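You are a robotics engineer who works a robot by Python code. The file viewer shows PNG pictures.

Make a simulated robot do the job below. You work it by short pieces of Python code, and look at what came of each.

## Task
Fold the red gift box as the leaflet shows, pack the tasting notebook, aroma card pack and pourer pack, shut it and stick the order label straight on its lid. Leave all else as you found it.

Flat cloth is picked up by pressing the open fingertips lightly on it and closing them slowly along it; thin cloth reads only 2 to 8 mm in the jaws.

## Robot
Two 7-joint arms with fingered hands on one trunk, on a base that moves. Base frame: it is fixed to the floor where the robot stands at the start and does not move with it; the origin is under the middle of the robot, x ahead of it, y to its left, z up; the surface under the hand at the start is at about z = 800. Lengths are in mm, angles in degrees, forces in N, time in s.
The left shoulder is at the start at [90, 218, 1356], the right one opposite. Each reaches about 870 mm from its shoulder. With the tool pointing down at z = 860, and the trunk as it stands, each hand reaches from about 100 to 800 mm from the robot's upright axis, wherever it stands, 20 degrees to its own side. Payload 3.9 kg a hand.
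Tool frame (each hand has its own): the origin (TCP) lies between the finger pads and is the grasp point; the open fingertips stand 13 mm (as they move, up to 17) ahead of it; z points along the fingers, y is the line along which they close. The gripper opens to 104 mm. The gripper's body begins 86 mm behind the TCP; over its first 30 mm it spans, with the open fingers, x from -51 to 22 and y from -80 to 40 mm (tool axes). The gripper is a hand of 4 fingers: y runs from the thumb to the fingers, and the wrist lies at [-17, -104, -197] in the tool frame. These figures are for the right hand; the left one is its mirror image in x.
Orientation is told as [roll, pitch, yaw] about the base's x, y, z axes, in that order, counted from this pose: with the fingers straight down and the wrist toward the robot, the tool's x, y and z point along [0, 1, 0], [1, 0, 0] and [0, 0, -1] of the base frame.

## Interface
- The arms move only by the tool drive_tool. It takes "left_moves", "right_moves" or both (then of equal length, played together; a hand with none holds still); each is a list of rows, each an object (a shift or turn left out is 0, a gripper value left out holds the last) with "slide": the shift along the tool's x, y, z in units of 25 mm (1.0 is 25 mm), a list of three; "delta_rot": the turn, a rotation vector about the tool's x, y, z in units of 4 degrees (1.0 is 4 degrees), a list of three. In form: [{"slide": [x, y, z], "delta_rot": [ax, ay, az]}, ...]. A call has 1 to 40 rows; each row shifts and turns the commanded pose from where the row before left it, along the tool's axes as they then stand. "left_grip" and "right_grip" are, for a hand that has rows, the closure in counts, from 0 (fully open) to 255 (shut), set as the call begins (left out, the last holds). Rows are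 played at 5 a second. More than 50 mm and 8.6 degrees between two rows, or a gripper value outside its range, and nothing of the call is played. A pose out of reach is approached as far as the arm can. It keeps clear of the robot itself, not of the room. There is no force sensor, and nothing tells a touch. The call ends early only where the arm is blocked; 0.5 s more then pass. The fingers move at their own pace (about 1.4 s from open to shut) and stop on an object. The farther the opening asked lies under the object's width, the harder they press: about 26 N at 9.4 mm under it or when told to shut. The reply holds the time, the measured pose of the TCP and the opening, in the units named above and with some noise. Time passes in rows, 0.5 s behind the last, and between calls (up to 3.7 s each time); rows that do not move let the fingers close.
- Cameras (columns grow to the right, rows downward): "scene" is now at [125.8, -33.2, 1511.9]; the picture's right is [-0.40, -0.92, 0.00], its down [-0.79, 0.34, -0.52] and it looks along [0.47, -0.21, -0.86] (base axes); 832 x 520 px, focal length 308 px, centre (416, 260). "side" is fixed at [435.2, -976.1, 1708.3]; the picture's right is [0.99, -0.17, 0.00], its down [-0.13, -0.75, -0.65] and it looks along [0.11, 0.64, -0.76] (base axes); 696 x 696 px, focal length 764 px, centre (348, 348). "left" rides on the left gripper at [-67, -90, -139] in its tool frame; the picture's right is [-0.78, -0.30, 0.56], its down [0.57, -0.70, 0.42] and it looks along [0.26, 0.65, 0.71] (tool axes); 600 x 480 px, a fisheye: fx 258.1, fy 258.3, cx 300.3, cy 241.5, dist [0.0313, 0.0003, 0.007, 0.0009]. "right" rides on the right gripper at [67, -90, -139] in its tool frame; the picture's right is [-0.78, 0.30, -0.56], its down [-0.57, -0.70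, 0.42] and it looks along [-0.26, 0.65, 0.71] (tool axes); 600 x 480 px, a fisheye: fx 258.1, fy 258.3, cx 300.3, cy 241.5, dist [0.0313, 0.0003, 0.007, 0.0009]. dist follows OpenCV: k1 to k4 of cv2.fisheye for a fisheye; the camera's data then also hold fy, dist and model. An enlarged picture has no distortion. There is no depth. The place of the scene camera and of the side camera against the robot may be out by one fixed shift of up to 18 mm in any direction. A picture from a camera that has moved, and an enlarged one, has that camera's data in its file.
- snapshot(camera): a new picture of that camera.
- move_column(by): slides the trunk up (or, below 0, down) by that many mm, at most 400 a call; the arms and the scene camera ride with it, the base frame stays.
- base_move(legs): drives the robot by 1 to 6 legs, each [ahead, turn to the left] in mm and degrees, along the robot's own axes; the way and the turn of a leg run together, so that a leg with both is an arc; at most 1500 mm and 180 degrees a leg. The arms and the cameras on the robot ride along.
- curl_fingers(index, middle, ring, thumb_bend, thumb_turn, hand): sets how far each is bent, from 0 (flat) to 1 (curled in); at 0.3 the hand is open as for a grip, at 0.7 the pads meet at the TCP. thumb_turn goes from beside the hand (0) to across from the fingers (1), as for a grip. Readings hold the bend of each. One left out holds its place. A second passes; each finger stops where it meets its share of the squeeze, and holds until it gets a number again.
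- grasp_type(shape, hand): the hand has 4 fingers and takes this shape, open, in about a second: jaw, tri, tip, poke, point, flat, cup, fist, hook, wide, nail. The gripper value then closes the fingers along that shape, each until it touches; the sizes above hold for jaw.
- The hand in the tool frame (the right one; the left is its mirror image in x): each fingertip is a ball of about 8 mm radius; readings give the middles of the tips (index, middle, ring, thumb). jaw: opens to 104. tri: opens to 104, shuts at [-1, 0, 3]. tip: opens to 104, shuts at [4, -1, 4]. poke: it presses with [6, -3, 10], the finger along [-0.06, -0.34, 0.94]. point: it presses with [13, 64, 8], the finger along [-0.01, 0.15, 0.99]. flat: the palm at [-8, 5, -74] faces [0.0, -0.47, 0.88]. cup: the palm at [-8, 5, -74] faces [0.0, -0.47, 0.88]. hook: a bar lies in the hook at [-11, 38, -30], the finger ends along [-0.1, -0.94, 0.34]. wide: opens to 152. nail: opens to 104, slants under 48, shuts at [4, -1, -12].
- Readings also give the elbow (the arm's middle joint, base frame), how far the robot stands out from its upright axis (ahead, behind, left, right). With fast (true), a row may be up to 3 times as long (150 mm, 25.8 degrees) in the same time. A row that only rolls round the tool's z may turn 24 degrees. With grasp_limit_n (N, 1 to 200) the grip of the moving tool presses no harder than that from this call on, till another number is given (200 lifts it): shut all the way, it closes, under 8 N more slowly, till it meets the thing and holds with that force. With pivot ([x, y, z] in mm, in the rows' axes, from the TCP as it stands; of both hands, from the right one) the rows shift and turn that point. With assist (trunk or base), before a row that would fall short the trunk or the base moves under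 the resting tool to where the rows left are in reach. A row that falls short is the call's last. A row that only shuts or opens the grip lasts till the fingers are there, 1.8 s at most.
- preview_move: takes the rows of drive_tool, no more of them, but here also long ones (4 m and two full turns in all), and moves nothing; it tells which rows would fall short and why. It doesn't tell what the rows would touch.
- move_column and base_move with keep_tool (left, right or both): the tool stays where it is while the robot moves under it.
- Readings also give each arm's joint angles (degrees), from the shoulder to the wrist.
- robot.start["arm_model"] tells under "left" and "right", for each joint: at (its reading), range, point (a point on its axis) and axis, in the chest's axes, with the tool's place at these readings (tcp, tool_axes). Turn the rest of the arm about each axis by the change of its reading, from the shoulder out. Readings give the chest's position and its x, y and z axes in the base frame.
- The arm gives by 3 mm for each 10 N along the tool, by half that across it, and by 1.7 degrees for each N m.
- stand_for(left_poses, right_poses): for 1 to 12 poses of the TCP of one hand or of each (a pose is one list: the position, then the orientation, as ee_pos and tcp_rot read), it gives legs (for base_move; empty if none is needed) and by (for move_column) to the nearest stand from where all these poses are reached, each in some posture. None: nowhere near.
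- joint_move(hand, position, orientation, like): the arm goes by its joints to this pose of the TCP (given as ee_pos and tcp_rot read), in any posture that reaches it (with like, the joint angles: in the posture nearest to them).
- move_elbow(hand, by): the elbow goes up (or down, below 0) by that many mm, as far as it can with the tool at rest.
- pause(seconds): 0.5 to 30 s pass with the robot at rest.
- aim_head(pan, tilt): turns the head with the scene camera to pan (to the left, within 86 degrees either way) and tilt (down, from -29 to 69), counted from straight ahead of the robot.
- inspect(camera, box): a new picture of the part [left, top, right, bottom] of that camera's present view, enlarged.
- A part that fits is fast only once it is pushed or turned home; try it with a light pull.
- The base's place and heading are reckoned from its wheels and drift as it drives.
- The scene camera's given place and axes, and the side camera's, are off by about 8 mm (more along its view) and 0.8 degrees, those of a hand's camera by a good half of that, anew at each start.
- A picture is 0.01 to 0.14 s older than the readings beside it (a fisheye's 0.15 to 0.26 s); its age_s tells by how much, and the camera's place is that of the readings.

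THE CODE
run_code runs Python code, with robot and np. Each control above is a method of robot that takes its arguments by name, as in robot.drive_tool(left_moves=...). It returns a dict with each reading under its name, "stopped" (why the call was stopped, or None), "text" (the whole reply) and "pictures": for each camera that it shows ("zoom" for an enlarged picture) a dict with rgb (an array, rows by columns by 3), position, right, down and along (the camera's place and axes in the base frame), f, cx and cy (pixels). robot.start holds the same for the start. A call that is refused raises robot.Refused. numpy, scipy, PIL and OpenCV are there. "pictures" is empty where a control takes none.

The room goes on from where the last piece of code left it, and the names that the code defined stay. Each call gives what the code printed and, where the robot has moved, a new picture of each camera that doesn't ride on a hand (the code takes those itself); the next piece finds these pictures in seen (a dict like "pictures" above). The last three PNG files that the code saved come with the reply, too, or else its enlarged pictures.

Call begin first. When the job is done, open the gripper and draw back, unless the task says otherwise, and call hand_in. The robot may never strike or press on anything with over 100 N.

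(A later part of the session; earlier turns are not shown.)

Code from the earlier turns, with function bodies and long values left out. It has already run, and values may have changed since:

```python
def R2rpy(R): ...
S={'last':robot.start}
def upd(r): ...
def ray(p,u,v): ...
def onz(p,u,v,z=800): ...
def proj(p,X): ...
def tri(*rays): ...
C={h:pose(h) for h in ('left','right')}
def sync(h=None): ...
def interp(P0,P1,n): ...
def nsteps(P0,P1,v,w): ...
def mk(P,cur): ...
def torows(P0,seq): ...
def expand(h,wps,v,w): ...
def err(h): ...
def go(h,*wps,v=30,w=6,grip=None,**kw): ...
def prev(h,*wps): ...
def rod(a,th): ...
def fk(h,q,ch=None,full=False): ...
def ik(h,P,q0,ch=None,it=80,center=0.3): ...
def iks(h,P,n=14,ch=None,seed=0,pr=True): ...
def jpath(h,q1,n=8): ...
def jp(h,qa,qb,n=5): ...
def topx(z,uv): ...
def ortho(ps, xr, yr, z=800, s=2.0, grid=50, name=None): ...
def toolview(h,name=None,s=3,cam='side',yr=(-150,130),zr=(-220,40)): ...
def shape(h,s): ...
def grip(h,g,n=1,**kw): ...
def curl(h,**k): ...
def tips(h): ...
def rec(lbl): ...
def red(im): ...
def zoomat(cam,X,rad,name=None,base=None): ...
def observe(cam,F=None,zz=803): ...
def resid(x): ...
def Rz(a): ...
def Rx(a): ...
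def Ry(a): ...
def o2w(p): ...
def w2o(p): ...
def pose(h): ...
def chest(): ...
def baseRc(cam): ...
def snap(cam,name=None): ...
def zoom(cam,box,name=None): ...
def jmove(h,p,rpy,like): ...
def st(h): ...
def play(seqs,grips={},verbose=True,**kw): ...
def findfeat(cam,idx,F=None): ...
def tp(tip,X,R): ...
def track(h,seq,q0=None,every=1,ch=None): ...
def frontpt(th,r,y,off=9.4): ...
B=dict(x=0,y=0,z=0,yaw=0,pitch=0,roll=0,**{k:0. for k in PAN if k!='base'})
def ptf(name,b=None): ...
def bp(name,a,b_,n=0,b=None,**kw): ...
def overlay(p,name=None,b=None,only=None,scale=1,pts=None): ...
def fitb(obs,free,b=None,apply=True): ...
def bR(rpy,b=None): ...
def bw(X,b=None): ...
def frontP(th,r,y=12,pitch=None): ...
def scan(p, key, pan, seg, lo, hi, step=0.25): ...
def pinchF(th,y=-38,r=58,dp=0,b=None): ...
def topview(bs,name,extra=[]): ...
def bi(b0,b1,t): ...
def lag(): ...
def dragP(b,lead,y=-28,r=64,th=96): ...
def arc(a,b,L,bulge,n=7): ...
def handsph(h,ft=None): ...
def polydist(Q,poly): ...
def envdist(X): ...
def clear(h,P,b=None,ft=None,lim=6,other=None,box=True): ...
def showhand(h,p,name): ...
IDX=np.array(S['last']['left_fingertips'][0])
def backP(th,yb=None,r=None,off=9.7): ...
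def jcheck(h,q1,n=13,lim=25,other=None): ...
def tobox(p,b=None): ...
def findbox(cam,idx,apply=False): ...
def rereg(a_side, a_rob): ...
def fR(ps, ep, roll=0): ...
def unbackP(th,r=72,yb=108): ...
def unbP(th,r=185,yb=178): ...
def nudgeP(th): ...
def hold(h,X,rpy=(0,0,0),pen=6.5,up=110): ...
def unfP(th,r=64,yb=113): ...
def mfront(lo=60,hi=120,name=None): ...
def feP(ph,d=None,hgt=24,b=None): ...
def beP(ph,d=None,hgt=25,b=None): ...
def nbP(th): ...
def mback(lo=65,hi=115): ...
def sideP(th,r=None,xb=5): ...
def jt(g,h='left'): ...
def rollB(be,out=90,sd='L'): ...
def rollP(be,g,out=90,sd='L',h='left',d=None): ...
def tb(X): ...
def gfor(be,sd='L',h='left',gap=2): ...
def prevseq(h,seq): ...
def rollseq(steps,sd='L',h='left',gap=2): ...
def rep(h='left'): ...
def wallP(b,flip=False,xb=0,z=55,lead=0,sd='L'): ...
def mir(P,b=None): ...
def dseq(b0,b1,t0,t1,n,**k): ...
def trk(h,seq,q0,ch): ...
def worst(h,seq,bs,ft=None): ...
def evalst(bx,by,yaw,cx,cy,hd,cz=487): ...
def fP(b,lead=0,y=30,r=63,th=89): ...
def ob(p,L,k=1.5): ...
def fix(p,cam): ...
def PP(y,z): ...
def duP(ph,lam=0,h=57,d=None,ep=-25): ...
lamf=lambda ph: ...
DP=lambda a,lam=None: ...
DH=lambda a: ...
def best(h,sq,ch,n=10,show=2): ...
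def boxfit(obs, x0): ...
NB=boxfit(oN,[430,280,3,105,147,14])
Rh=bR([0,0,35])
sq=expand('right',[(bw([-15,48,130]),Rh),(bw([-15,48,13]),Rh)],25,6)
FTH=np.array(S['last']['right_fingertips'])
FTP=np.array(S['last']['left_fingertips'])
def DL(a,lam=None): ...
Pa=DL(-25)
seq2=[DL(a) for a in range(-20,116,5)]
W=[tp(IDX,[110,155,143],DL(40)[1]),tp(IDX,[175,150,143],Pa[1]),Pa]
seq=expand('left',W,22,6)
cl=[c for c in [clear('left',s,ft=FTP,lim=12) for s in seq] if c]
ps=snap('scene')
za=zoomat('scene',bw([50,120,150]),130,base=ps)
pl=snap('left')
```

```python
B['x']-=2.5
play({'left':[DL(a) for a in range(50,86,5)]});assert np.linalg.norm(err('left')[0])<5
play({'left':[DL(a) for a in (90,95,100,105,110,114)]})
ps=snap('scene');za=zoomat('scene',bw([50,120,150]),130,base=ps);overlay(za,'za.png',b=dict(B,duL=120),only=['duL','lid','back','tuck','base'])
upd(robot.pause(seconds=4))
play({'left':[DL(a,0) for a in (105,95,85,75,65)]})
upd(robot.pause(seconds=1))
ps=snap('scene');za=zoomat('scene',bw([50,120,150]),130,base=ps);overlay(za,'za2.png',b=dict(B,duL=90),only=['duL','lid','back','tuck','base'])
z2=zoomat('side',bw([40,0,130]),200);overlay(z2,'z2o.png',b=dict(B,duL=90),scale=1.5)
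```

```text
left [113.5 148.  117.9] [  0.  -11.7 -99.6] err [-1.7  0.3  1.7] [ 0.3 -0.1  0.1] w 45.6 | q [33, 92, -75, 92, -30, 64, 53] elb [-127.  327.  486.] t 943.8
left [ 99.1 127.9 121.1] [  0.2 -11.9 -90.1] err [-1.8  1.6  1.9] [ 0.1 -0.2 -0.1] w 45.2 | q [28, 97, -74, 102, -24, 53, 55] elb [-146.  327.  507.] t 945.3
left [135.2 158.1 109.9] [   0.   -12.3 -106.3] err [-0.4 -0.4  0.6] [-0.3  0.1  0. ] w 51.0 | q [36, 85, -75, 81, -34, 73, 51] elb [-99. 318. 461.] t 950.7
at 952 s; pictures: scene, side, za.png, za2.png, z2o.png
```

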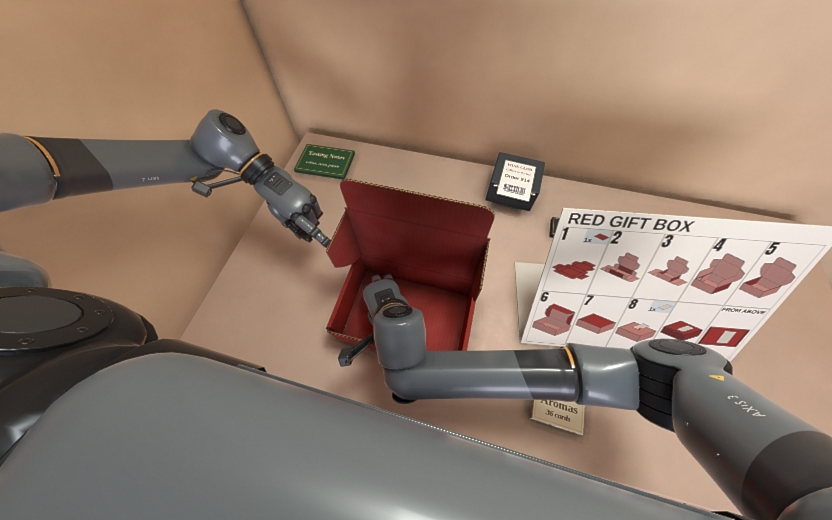

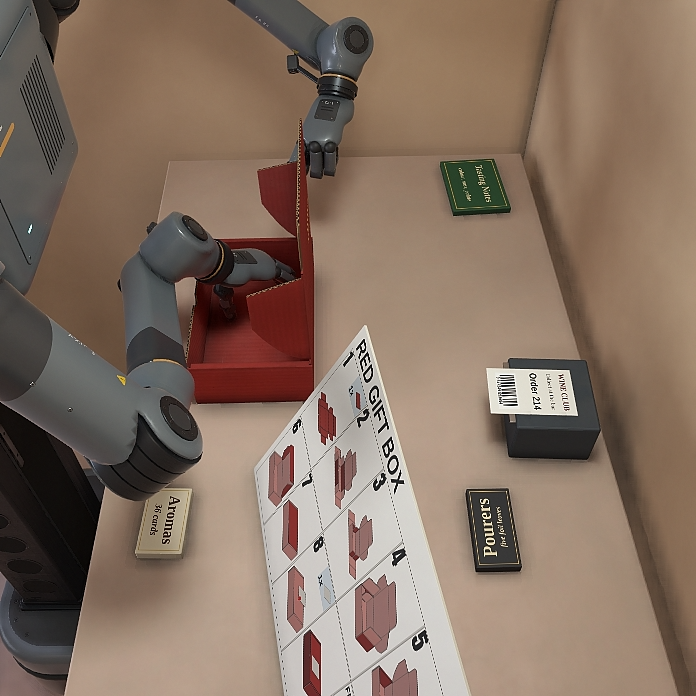

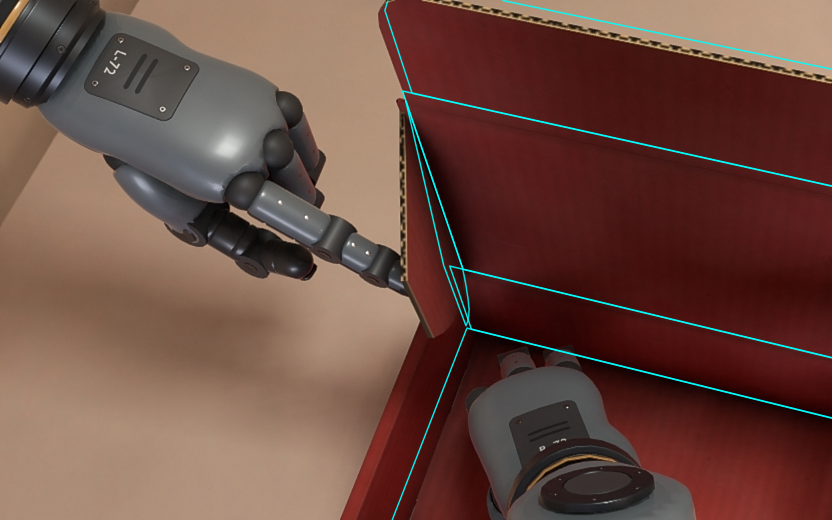

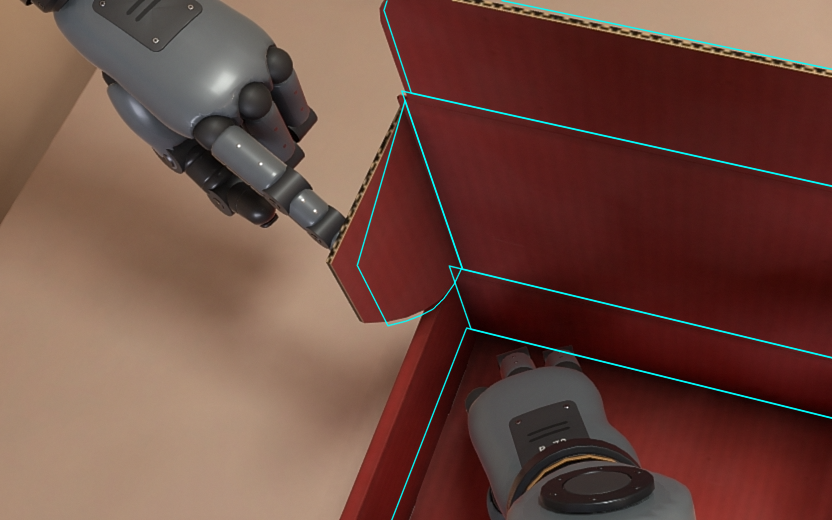

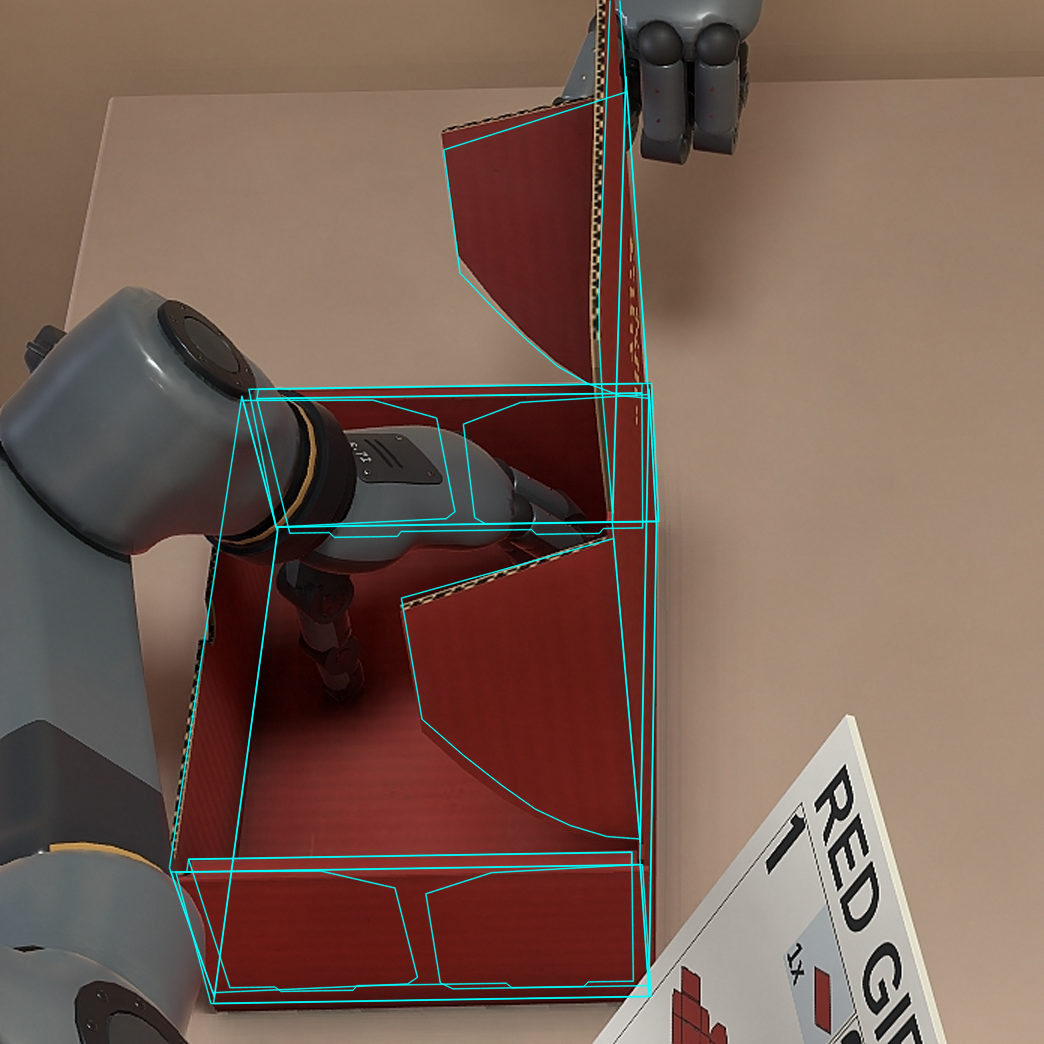

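```python
B['y']-=2.5
play({'left':[DL(a,0) for a in (75,85,95,103,110,116,121,125)]})
ps=snap('scene');za=zoomat('scene',bw([50,120,150]),130,base=ps);overlay(za,'za.png',b=dict(B,duL=120,lid=1.5),only=['duL','lid','back','tuck','base'])
upd(robot.pause(seconds=4))
play({'left':[DL(a,0) for a in (115,105,95,85,75,65)]})
upd(robot.pause(seconds=1))
ps=snap('scene');za=zoomat('scene',bw([50,120,150]),130,base=ps);overlay(za,'za2.png',b=dict(B,duL=90,lid=1.5),only=['duL','lid','back','tuck','base'])
z2=zoomat('side',bw([40,0,130]),200);overlay(z2,'z2o.png',b=dict(B,duL=90,lid=1.5),scale=1.5)
```

```text
left [ 98.4 116.5 120.2] [  0.1 -11.9 -88.2] err [-2.5  1.4  1. ] [ 0.1 -0.1 -0.2] w 54.5 | q [26, 98, -73, 105, -24, 50, 57] elb [-153.  328.  504.] t 953.8
left [134.6 154.9 110.3] [   0.   -12.3 -106.2] err [-1.  -1.1  1. ] [-0.3  0.1  0.1] w 50.3 | q [38, 85, -77, 82, -33, 72, 51] elb [-97. 319. 466.] t 959.4
at 960 s; pictures: scene, side, za.png, za2.png, z2o.png
```

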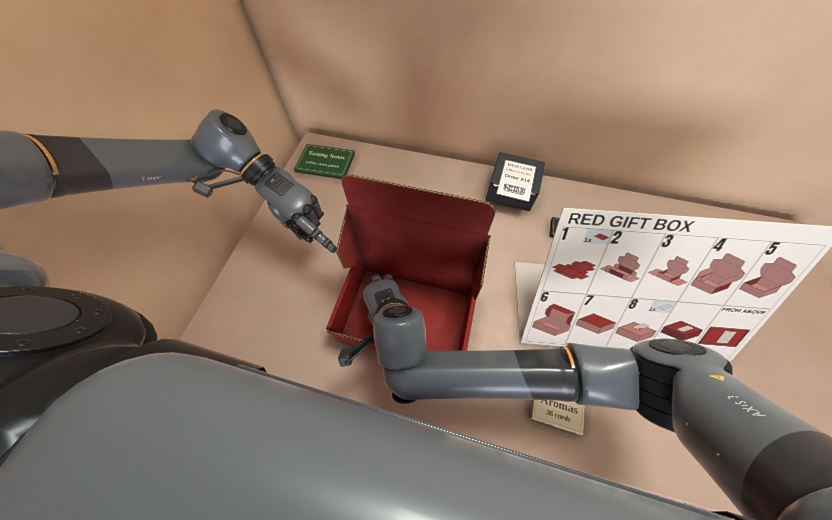

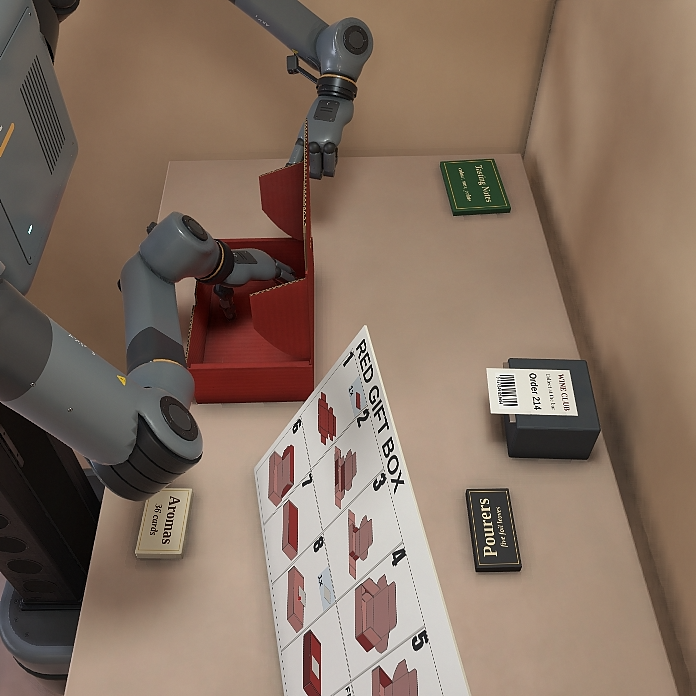

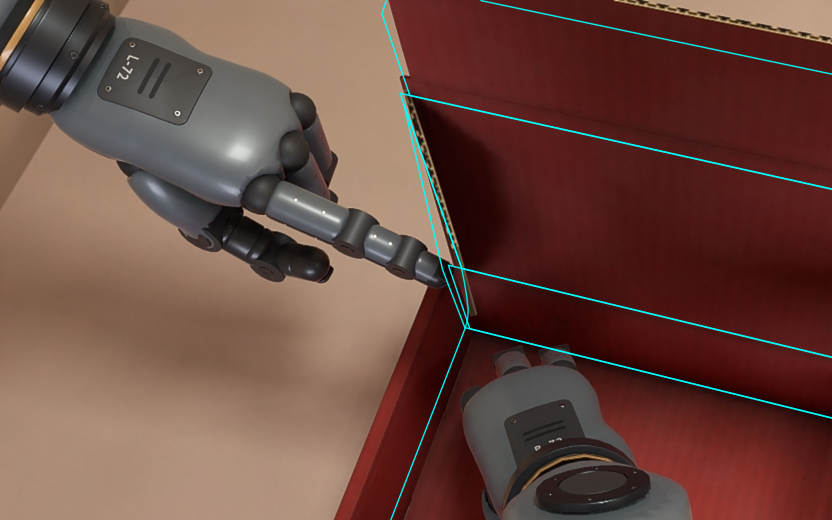

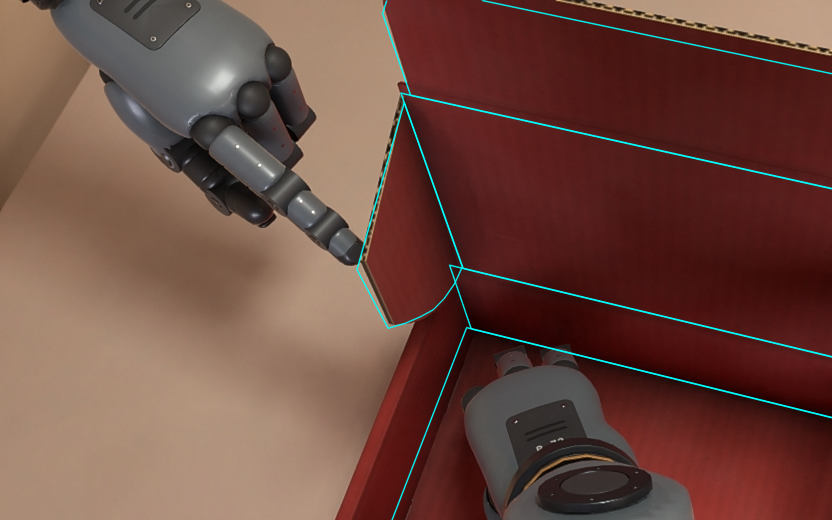

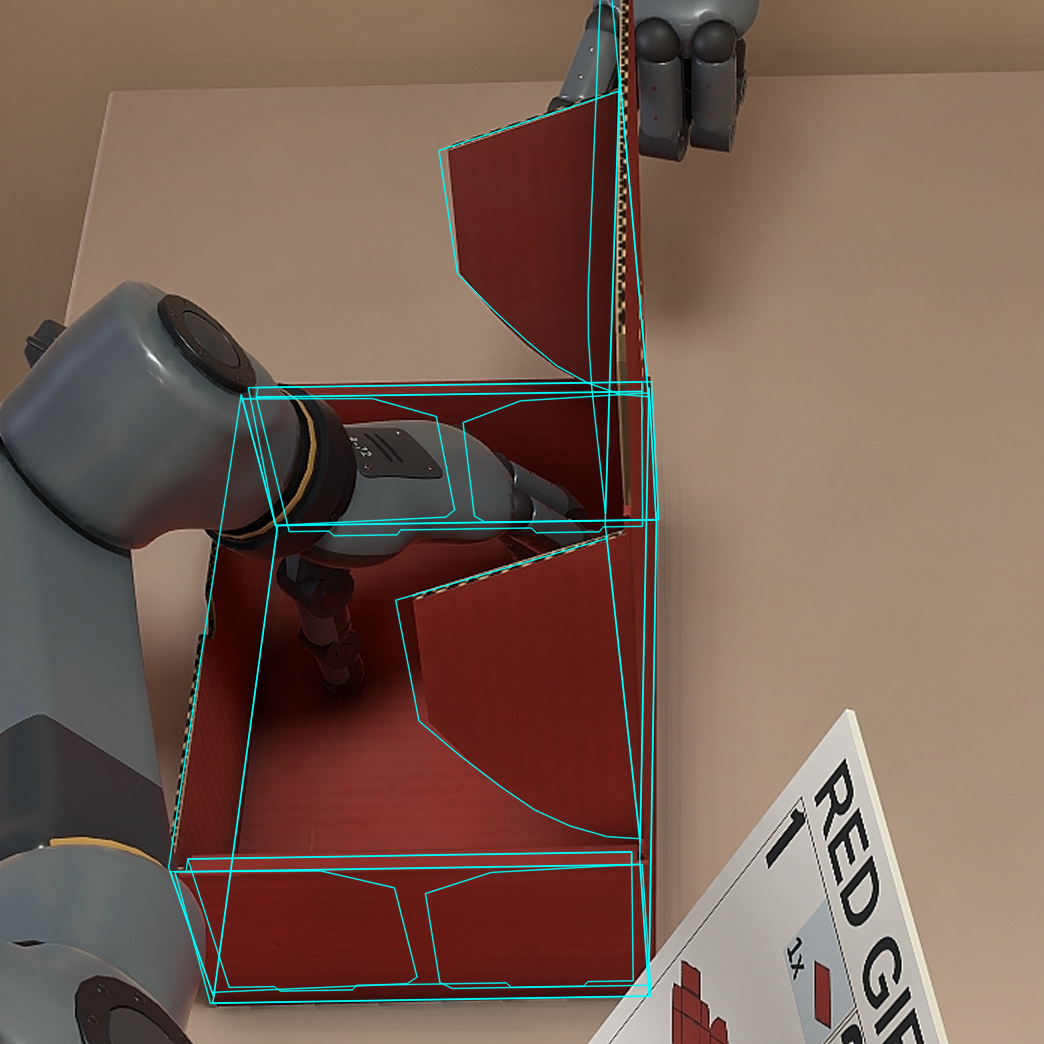

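```python
B.update(duL=91,lid=-0.7)
go('right',(bw([-15,48,30]),Rh),v=8)
P=C['left'];go('left',(P[0]+[20,40,10],P[1]),v=20)
c0,Rc=chest();ql=S['last']['left_joint angles'];qr=S['last']['right_joint angles']
Pn=mk(([NB[0],NB[1],12.5],[0,0,NB[2]]),None)
W=[([290,230,130],[0,0,-55]),(Pn[0]+[-10,0,75],Pn[1]),Pn]
seq=expand('left',W,25,6)
for dz,dx in ((-60,0),(-60,25),(-40,40)):
    ch=(c0+[dx,0,dz],Rc);print(dz,dx,trk('left',seq,ql,ch),trk('right',[C['right']],qr,ch))
track('left',seq,every=3,ch=(c0+[25,0,-60],Rc))
print(S['last']['stands out'])
```

```text
right [ 34.1 -26.7  28.4] [ 0.1  0.  34.9] err [-0.9 -1.2 -1.6] [ 0.1  0.1 -0.1] w 86.3 | q [37, 18, -96, 108, -3, -72, 78] elb [ -18. -445.  257.] t 961.4
left [153.8 194.8 119.1] [   0.1  -12.2 -106.7] err [-1.8 -1.2 -0.2] [-0.2 -0.  -0.4] w 50.5 | q [40, 83, -77, 73, -33, 80, 48] elb [-92. 315. 460.] t 962.5
-60 0 ('e0 mg4', [56, 56, -88, 34, -51, 25, 155], 'elb y', np.float64(234.0), np.float64(323.0), 'z', np.float64(351.0)) ('e0 mg31', [14, 11, -79, 113, -13, -80, 50], 'elb y', np.float64(-425.0), np.float64(-425.0), 'z', np.float64(144.0))
-60 25 ('e2 mg0', [58, 64, -95, 46, -51, 20, 160], 'elb y', np.float64(258.0), np.float64(328.0), 'z', np.float64(375.0)) ('e0 mg30', [8, 10, -80, 114, -18, -80, 48], 'elb y', np.float64(-420.0), np.float64(-420.0), 'z', np.float64(137.0))
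-40 40 ('e1 mg0', [58, 64, -100, 49, -45, 16, 156], 'elb y', np.float64(261.0), np.float64(330.0), 'z', np.float64(394.0)) ('e0 mg32', [3, 10, -80, 112, -23, -77, 47], 'elb y', np.float64(-421.0), np.float64(-421.0), 'z', np.float64(154.0))
0 [ 38.  94. -72.  84. -31.  77.  56.] e0 mg38 el [-97. 326. 443.] wr [214. 333. 294.]
3 [ 36.  93. -67.  82. -30.  68.  70.] e0 mg47 el [-97. 327. 438.] wr [222. 339. 307.]
6 [ 37.  92. -64.  80. -34.  57.  86.] e0 mg55 el [-91. 325. 435.] wr [233. 334. 319.]
9 [ 40.  89. -65.  78. -40.  47. 104.] e0 mg58 el [-79. 322. 430.] wr [247. 325. 322.]
12 [ 44.  86. -70.  74. -45.  38. 122.] e0 mg50 el [-63. 316. 423.] wr [262. 319. 310.]
15 [ 53.  82. -80.  68. -54.  30. 144.] e0 mg28 el [-35. 305. 422.] wr [285. 306. 297.]
18 [ 66.  75. -96.  59. -63.  25. 172.] e1 mg0 el [  6. 282. 429.] wr [316. 290. 284.]
21 [ 60.  67. -96.  50. -54.  21. 164.] e0 mg8 el [ 22. 265. 391.] wr [324. 290. 228.]
22 [ 58.  64. -96.  46. -50.  20. 160.] e0 mg12 el [ 27. 258. 375.] wr [326. 290. 209.]
[533.0, 244.0, 602.0, 326.0]
at 962 s; pictures: scene, side
```

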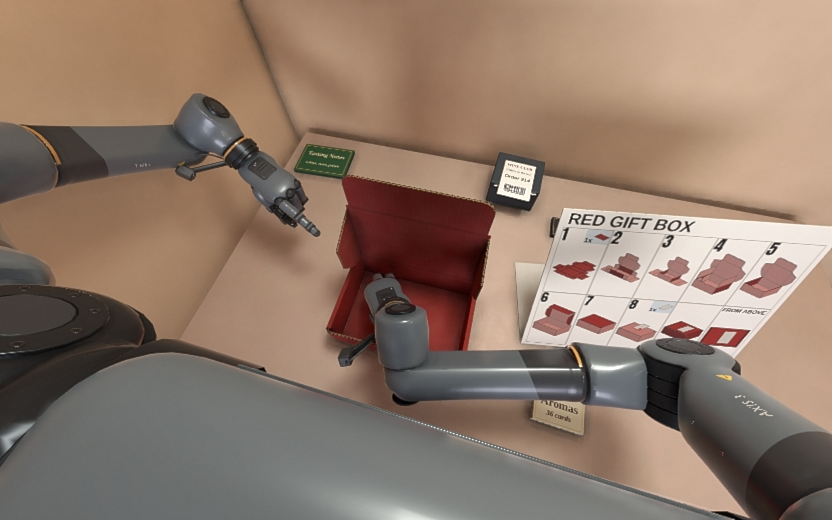

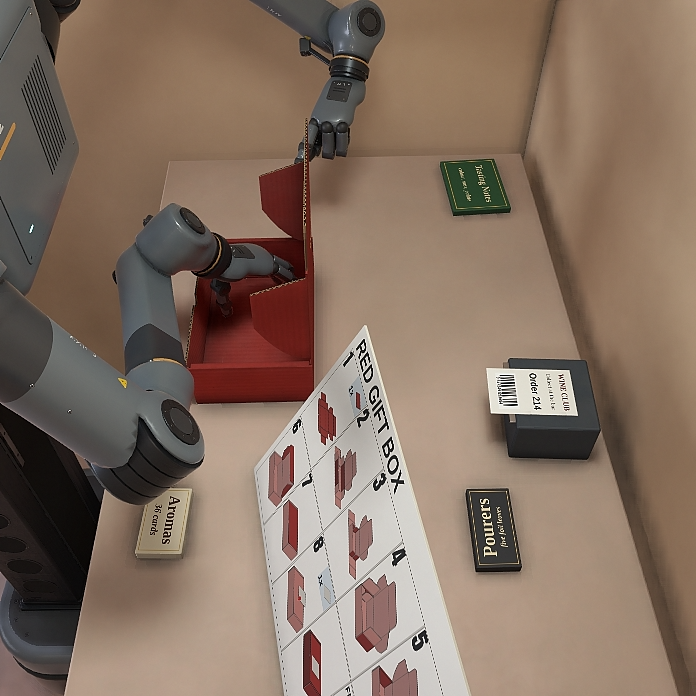

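```python
Pm=mk(([300,255,130],[0,0,0]),None)
o=iks('left',Pm,n=14)
q1,e,mg,pts=ik('left',Pm,np.array([35,65,-50,75,55,-40,20.]));print(q1,e,mg,pts[3]);jcheck('left',q1,lim=45)
for dz,dx in ((-60,0),(-50,25)):
    ch=(c0+[dx,0,dz],Rc);print(dz,dx,trk('left',expand('left',[Pm],25,6)[-1:]+interp(Pm,(Pn[0]+[0,0,70],Pn[1]),6)+interp((Pn[0]+[0,0,70],Pn[1]),Pn,4),q1,ch))
```

```text
[  5.6  36.    4.5  99.5  34.3 -68.8   4.1] margin 45 elbow [-143.   215.8  254.8] wrist [195.5 271.9 326.6]
[  3.7  51.5  -6.  100.6  42.6 -59.4  15.6] margin 43 elbow [-154.8  268.9  303.2] wrist [195.6 271.9 326.6]
[  6.7  70.3 -22.2 101.8  50.  -46.1  29.4] margin 42 elbow [-149.7  312.3  379.6] wrist [195.6 271.9 326.6]
[ 12.6  16.2  19.1  97.6  20.5 -78.1 -12.5] margin 37 elbow [-106.4  130.8  221.3] wrist [195.5 271.9 326.6]
[ 84.4  -8.  129.3 100.8 147.9  68.9  80.7] margin 15 elbow [ 86.5 -45.5 427.7] wrist [195.6 271.8 326.6]
[  90.6   86.9 -138.7   97.2   13.8   -6.7  102.9] margin 8 elbow [-61.7 297.7 560.9] wrist [195.6 271.8 326.6]
[ 15.8  81.8 -39.4 102.8  52.4 -36.3  39.5] 1.9895196601282805e-13 41.23865999808572 [-134.8  325.   435.1]
0.00 [152. 197. 120.] wr [209. 330. 290.] el [-91. 316. 460.] {}
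0.08 [197. 176. 128.] wr [211. 323. 295.] el [-94. 317. 457.] {'idxtip/lid': 43, 'idxtip/duL': 43}
0.17 [240. 162. 141.] wr [213. 317. 300.] el [-97. 318. 454.] {}
0.25 [280. 158. 156.] wr [213. 312. 304.] el [-100.  318.  452.] {}
0.33 [314. 163. 171.] wr [213. 307. 308.] el [-103.  319.  450.] {}
0.42 [342. 174. 182.] wr [213. 303. 312.] el [-107.  320.  447.] {}
0.50 [361. 190. 189.] wr [212. 299. 315.] el [-111.  321.  445.] {}
0.58 [372. 209. 190.] wr [210. 295. 318.] el [-114.  321.  443.] {}
0.67 [374. 227. 185.] wr [208. 291. 320.] el [-118.  322.  441.] {}
0.75 [368. 242. 175.] wr [206. 287. 322.] el [-122.  323.  439.] {}
0.83 [353. 253. 161.] wr [203. 282. 324.] el [-126.  324.  438.] {}
0.92 [330. 257. 145.] wr [199. 277. 325.] el [-131.  324.  436.] {}
1.00 [300. 255. 130.] wr [196. 272. 327.] el [-135.  325.  435.] {}
-60 0 ('e0 mg36', [40, 51, -43, 55, 58, -39, 14], 'elb y', np.float64(232.0), np.float64(330.0), 'z', np.float64(297.0))
-50 25 ('e0 mg32', [34, 55, -44, 64, 56, -38, 20], 'elb y', np.float64(252.0), np.float64(333.0), 'z', np.float64(305.0))
at 962 s; pictures: none, as the robot has not moved
```

```python
jmove('left',Pm[0],Pm[1],q1)
r=upd(robot.move_column(by=-50,keep_tool='both'));sync();st('left');st('right')
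shape('left','wide');upd(robot.pause(seconds=1.5))
WT={}
for g in (0,30,55,70,85,100):
    grip('left',g,n=3);WT[g]=np.array(S['last']['left_fingertips']);print(g,S['last']['left_gripper_width'],WT[g].tolist())
```

```text
left [300.7 254.9 129.7] [ 0.2 -0.1  0.1] [14.8, 81.9, -38.0, 103.1, 52.6, -36.6, 38.9] None t 965.3
left [300.7 254.6 130.2] [ 0.3 -0.1 -0. ] err [0. 0. 0.] [0. 0. 0.] w 50.5 | q [16, 88, -35, 107, 59, -39, 38] elb [-138.  328.  417.] t 966.7
right [ 34.1 -26.5  28.7] [ 0.1  0.  35. ] err [0. 0. 0.] [0. 0. 0.] w 86.2 | q [40, 19, -94, 115, 1, -79, 76] elb [  -2. -445.  217.] t 966.7
0 151.6 [[-15.1, 83.2, -15.0], [11.2, 83.6, -12.9], [36.7, 82.5, -16.0], [-0.4, -84.3, -14.1]]
30 133.9 [[-13.7, 74.3, -7.0], [11.3, 75.4, -4.2], [35.4, 73.8, -8.4], [-0.3, -75.8, -5.7]]
55 121.4 [[-13.0, 65.4, -1.3], [11.4, 66.4, -1.1], [36.6, 67.7, -4.1], [0.0, -66.4, -3.0]]
70 110.6 [[-12.8, 60.5, 1.2], [10.8, 63.2, 2.8], [34.7, 61.2, -1.0], [-0.5, -62.8, 0.2]]
85 100.1 [[-12.1, 58.0, 2.6], [10.1, 59.0, 4.1], [35.5, 59.8, 1.4], [0.0, -59.1, 0.6]]
100 92.2 [[-11.6, 53.6, 4.7], [10.5, 53.9, 3.6], [33.9, 53.5, 0.0], [0.8, -54.0, 2.7]]
at 977 s; pictures: scene, side
```

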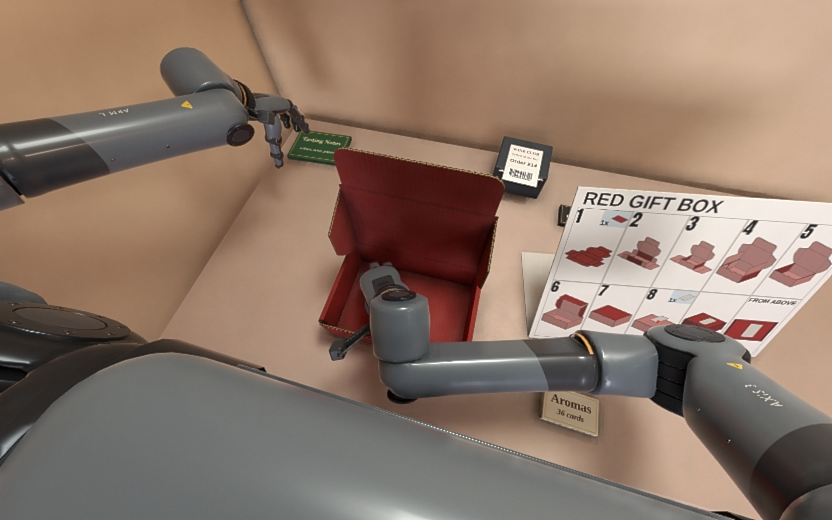

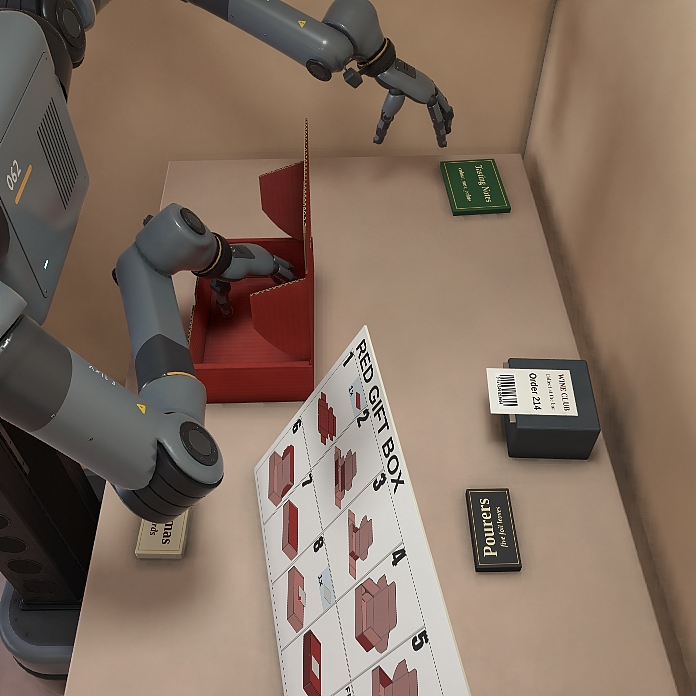

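```python
for x in (-6,-3,0,3,6):
    print(x,[{k:v for k,v in clear('left',(bw([x,-10,z]),bR([0,-1.5,0])),ft=WT[70],lim=6).items() if 'base' not in k and 'table' not in k} for z in (15,60,110)])
grip('left',45)
Pn=mk(([NB[0],NB[1]-5,12],[0,-1.5,NB[2]]),None)
go('left',(Pn[0]+[0,0,45],Pn[1]))
def cub(x,z0=0): return np.array([np.array([x[0],x[1],z0])+Rz(x[2])@np.array([a*x[3]/2,b*x[4]/2,c*x[5]]) for a in(-1,1) for b in(-1,1) for c in(0,1)])
pl=snap('left');zl=zoomat('left',[NB[0],NB[1],10],110,base=pl);overlay(zl,'zl.png',only=['base'],scale=1.5,pts=np.vstack([cub(NB),tips('left')]))
z2=zoomat('side',[NB[0],NB[1],30],110);overlay(z2,'z2o.png',only=['base'],pts=np.vstack([cub(NB),tips('left')]))
```

```text
-6 [{}, {}, {}]
-3 [{}, {}, {}]
0 [{}, {}, {}]
3 [{'mid/back': 5}, {'mid/back': 5, 'mid/lid': 5}, {'mid/lid': 5}]
6 [{'mid/back': 2, 'midtip/back': 6, 'ring/back': 4}, {'mid/back': 2, 'midtip/back': 6, 'ring/back': 4, 'mid/lid': 2, 'ring/lid': 5}, {'mid/lid': 2, 'midtip/lid': 6, 'ring/lid': 5}]
left [430.6 276.1  55.5] [-0.4 -1.2  4.2] err [-1.   0.4 -1.5] [-0.4  0.3  0.1] w 125.1 | q [39, 57, -45, 64, 59, -40, 21] elb [-20. 252. 326.] t 979.7
at 980 s; pictures: scene, side, zl.png, z2o.png
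```

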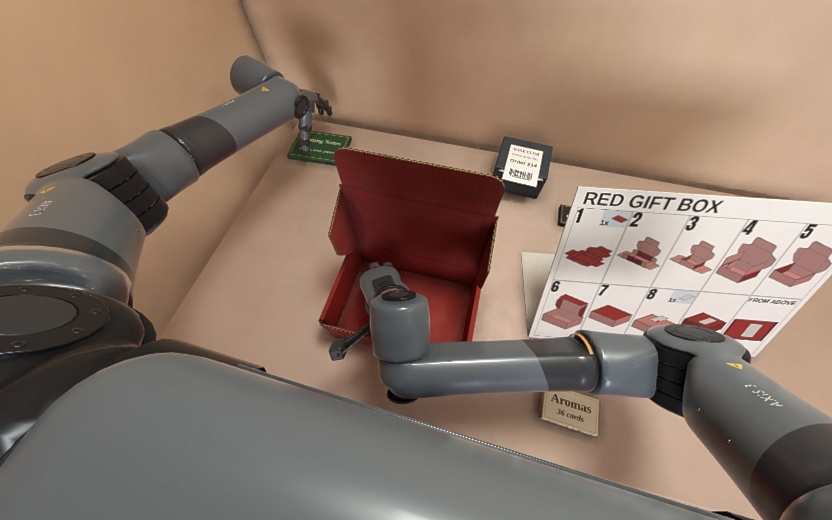

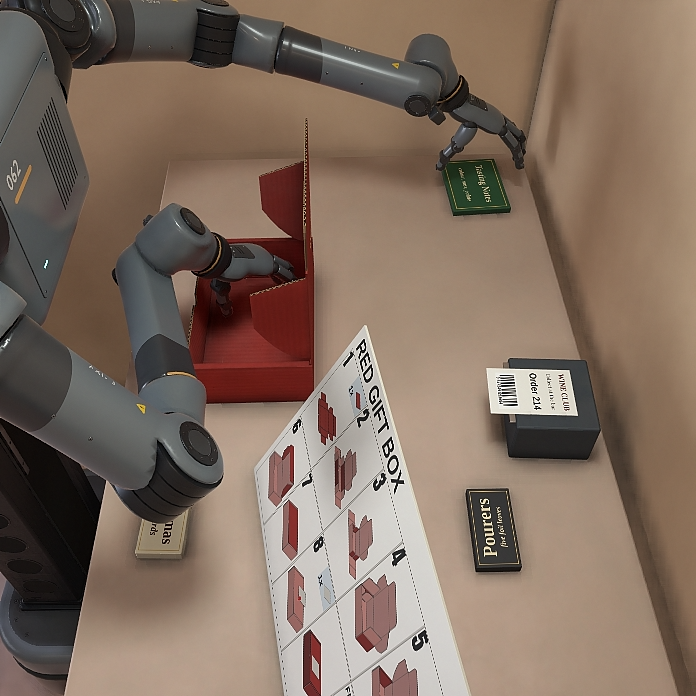

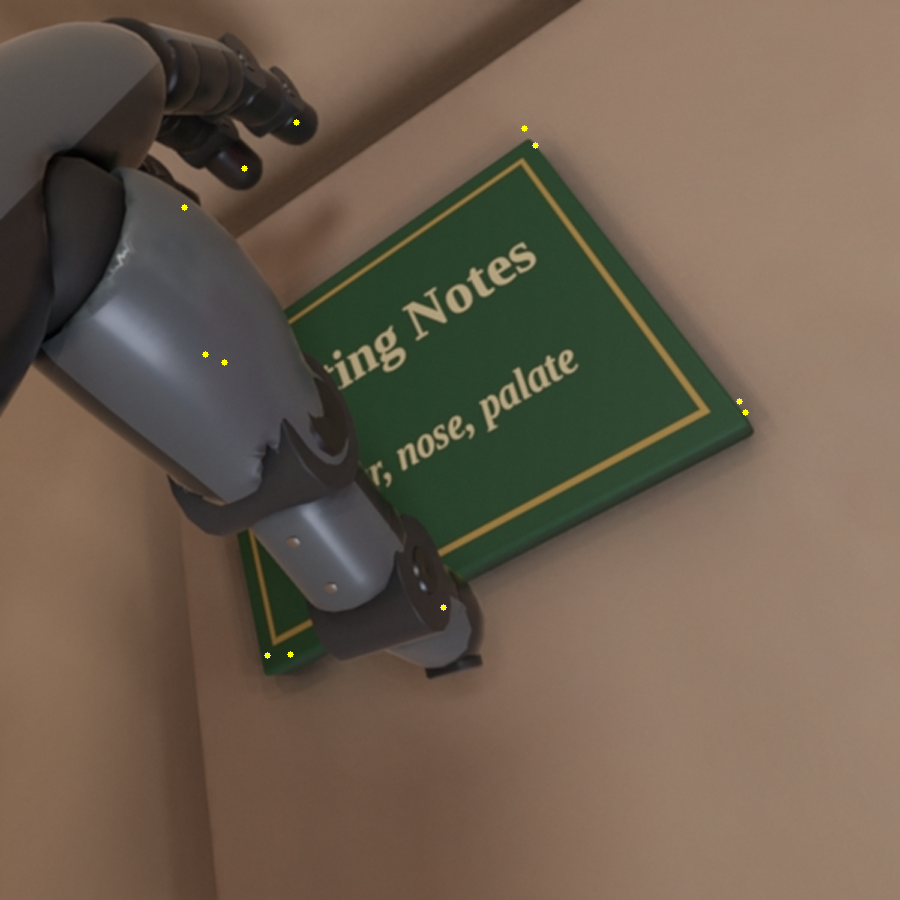

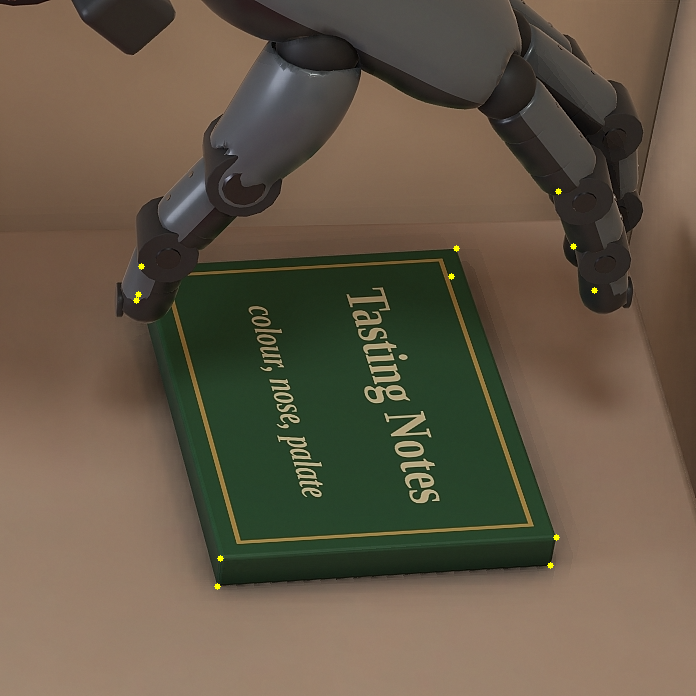

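```python
rereg((np.array([0.,0]),0),(np.array([-3.3,0]),0))
go('left',(Pn[0]+[0,0,20],Pn[1]),v=15,verbose=False);go('left',(Pn[0]+[0,0,-1],Pn[1]),v=6)
grip('left',255,grasp_limit_n=22);print(S['last']['left_gripper_width'],tips('left').round(1).tolist(),err('left'))
z2=zoomat('side',[NB[0],NB[1],30],110,'z2.png')
P=C['left'];go('left',(P[0]+[0,0,24],P[1]),v=5);print(S['last']['left_gripper_width'],tips('left').round(1).tolist())
z3=zoomat('side',[NB[0],NB[1],30],110,'z3.png')
```

```text
corrected [-3.3  0.   0. ] 0
left [430.6 275.   15.2] [ 0.3 -1.6  4.2] err [-1.  -0.6  4.2] [ 0.3 -0.1  0.1] w 125.1 | q [39, 52, -46, 58, 57, -35, 19] elb [-13. 235. 309.] t 981.9
39.7 [[419.8, 265.9, 27.2], [424.6, 284.2, 23.7], [431.8, 303.5, 24.8], [388.6, 272.9, 18.6]] (array([-1.3, -2.3, 13.1]), array([0.2, 1. , 0.1]))
left [431.  275.5  37. ] [ 0.2 -1.6  4.3] err [-0.5 -0.2  2. ] [ 0.2 -0.1  0.2] w 0.4 | q [38, 55, -45, 63, 56, -38, 21] elb [-20. 249. 317.] t 990.4
0.4 [[434.2, 268.4, 32.9], [433.5, 286.7, 33.3], [432.6, 305.7, 37.7], [415.9, 274.7, 34.1]]
at 990 s; pictures: scene, side, z2.png, z3.png
```

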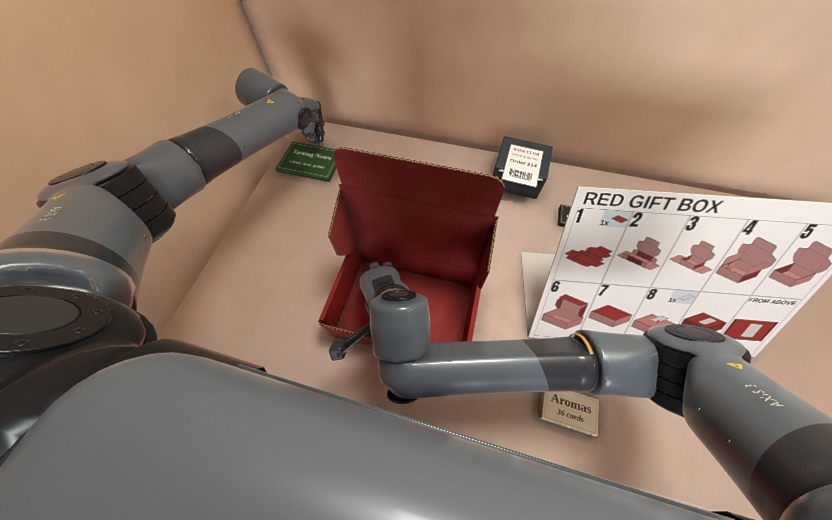

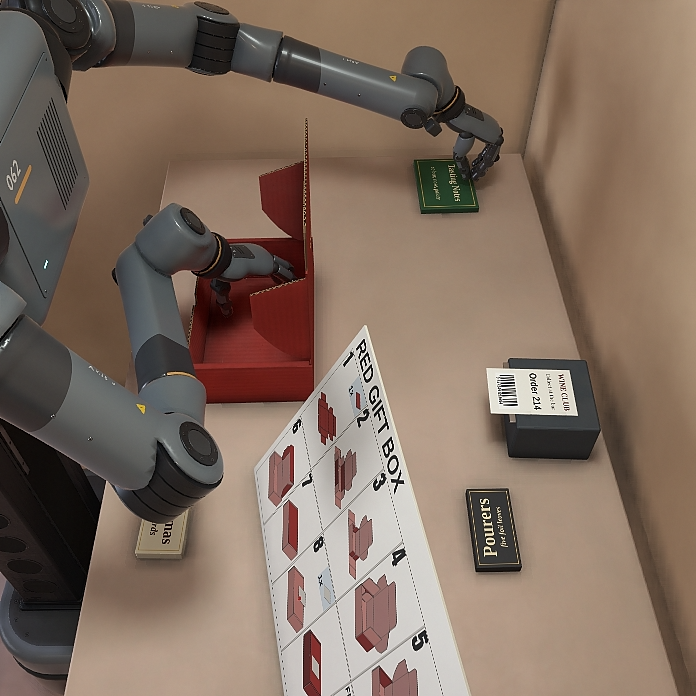

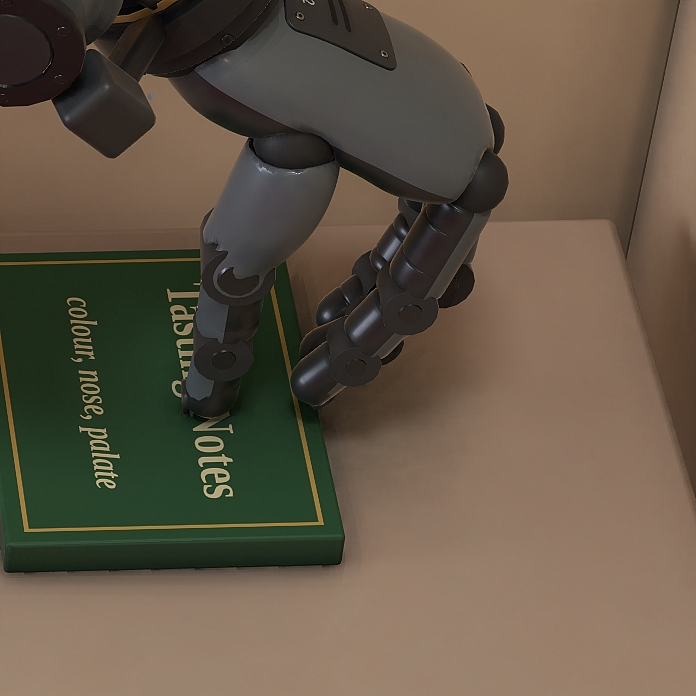

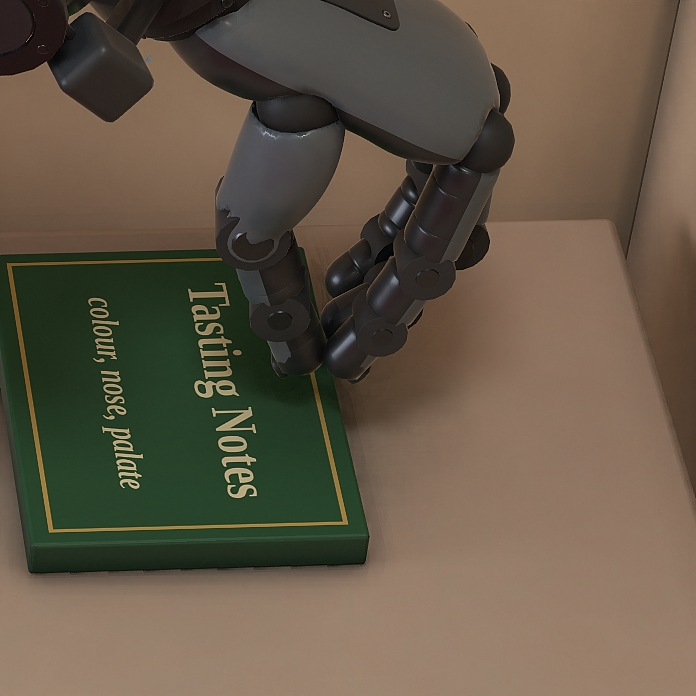

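```python
P=C['left'];go('left',(P[0]+[0,0,40],P[1]),v=15)
grip('left',55,grasp_limit_n=200)
zn=zoomat('side',[375,280,10],110,'zn.png')
```

```text
left [431.9 276.   75.8] [ 0.2 -1.6  4.3] err [0.4 0.4 0.8] [ 0.2 -0.1  0.2] w 0.2 | q [39, 60, -45, 69, 58, -42, 23] elb [-24. 263. 334.] t 992.0
at 993 s; pictures: scene, side, zn.png
```

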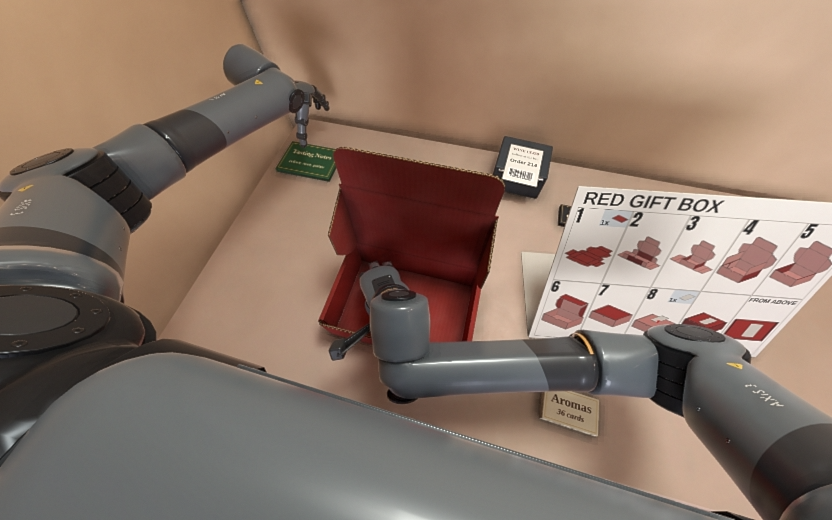

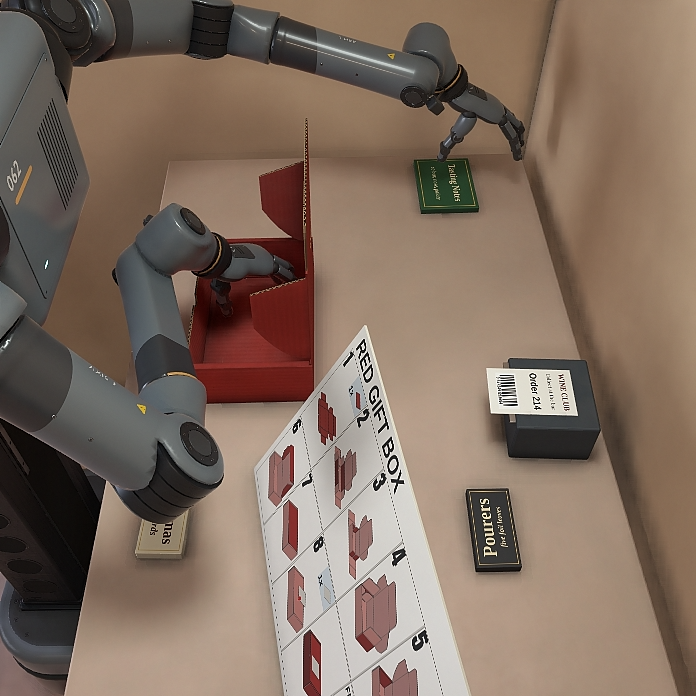

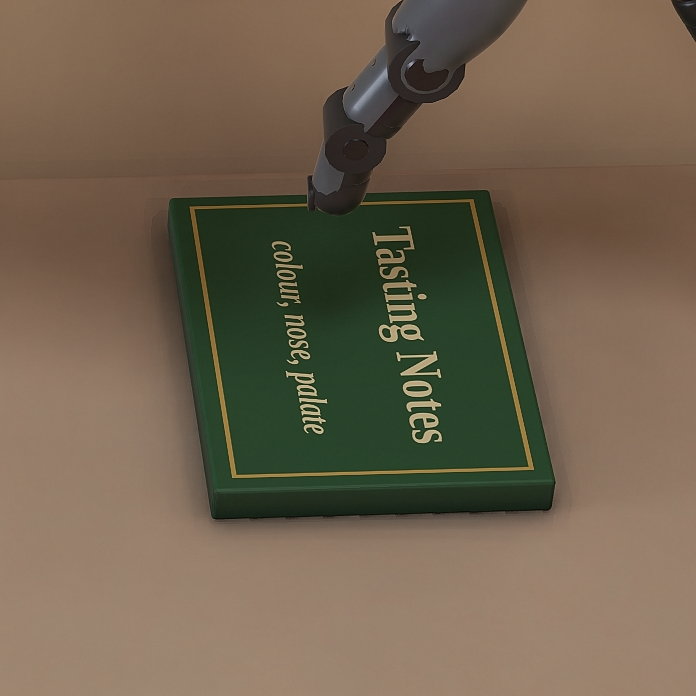

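```python
NB=boxfit([(zn,(169,198),(-1,1,1)),(zn,(490,190),(1,1,1)),(zn,(556,482),(1,-1,1)),(zn,(212,490),(-1,-1,1)),(zn,(213,520),(-1,-1,0)),(zn,(552,511),(1,-1,0))],NB)
Pn=mk(([NB[0],NB[1]-5,12],[0,-1.5,NB[2]]),None)
go('left',(Pn[0]+[0,0,45],Pn[1]),verbose=False);go('left',(Pn[0]+[0,0,12],Pn[1]),v=12)
for z in (16,12,9,7,5):
    go('left',(np.r_[Pn[0][:2],z],Pn[1]),v=4,verbose=False);print(z,pose('left')[0],tips('left')[:,2].round(1))
    if pose('left')[0][2]-z>3.5 and z<10: break
z2=zoomat('side',[NB[0],NB[1],20],90);overlay(z2,'z2.png',only=['base'],pts=tips('left'))
pl=snap('left');zl=zoomat('left',[NB[0]-20,NB[1],10],70,'zl.png',base=pl)
```

```text
[377.5 285.1   1.2 105.2 147.   11.5] res [0.1 0.1 0.2 0.6 0.6 0.2]
left [376.  279.6  25.6] [ 0.2 -1.8  1.1] err [-1.5 -0.6  1.6] [ 0.2 -0.3 -0.1] w 118.6 | q [27, 64, -43, 77, 55, -34, 25] elb [-71. 285. 322.] t 994.8
16 [377.5 279.8  17.3] [20.4 19.  24.2 18.2]
12 [377.5 279.6  12.2] [15.3 13.9 19.1 13.1]
9 [377.6 279.5   9.7] [12.8 11.4 16.6 10.6]
7 [377.9 280.1   6.1] [ 9.2  7.8 13.   7. ]
5 [377.9 279.7   5.8] [ 8.9  7.5 12.7  6.7]
at 998 s; pictures: scene, side, z2.png, zl.png
```

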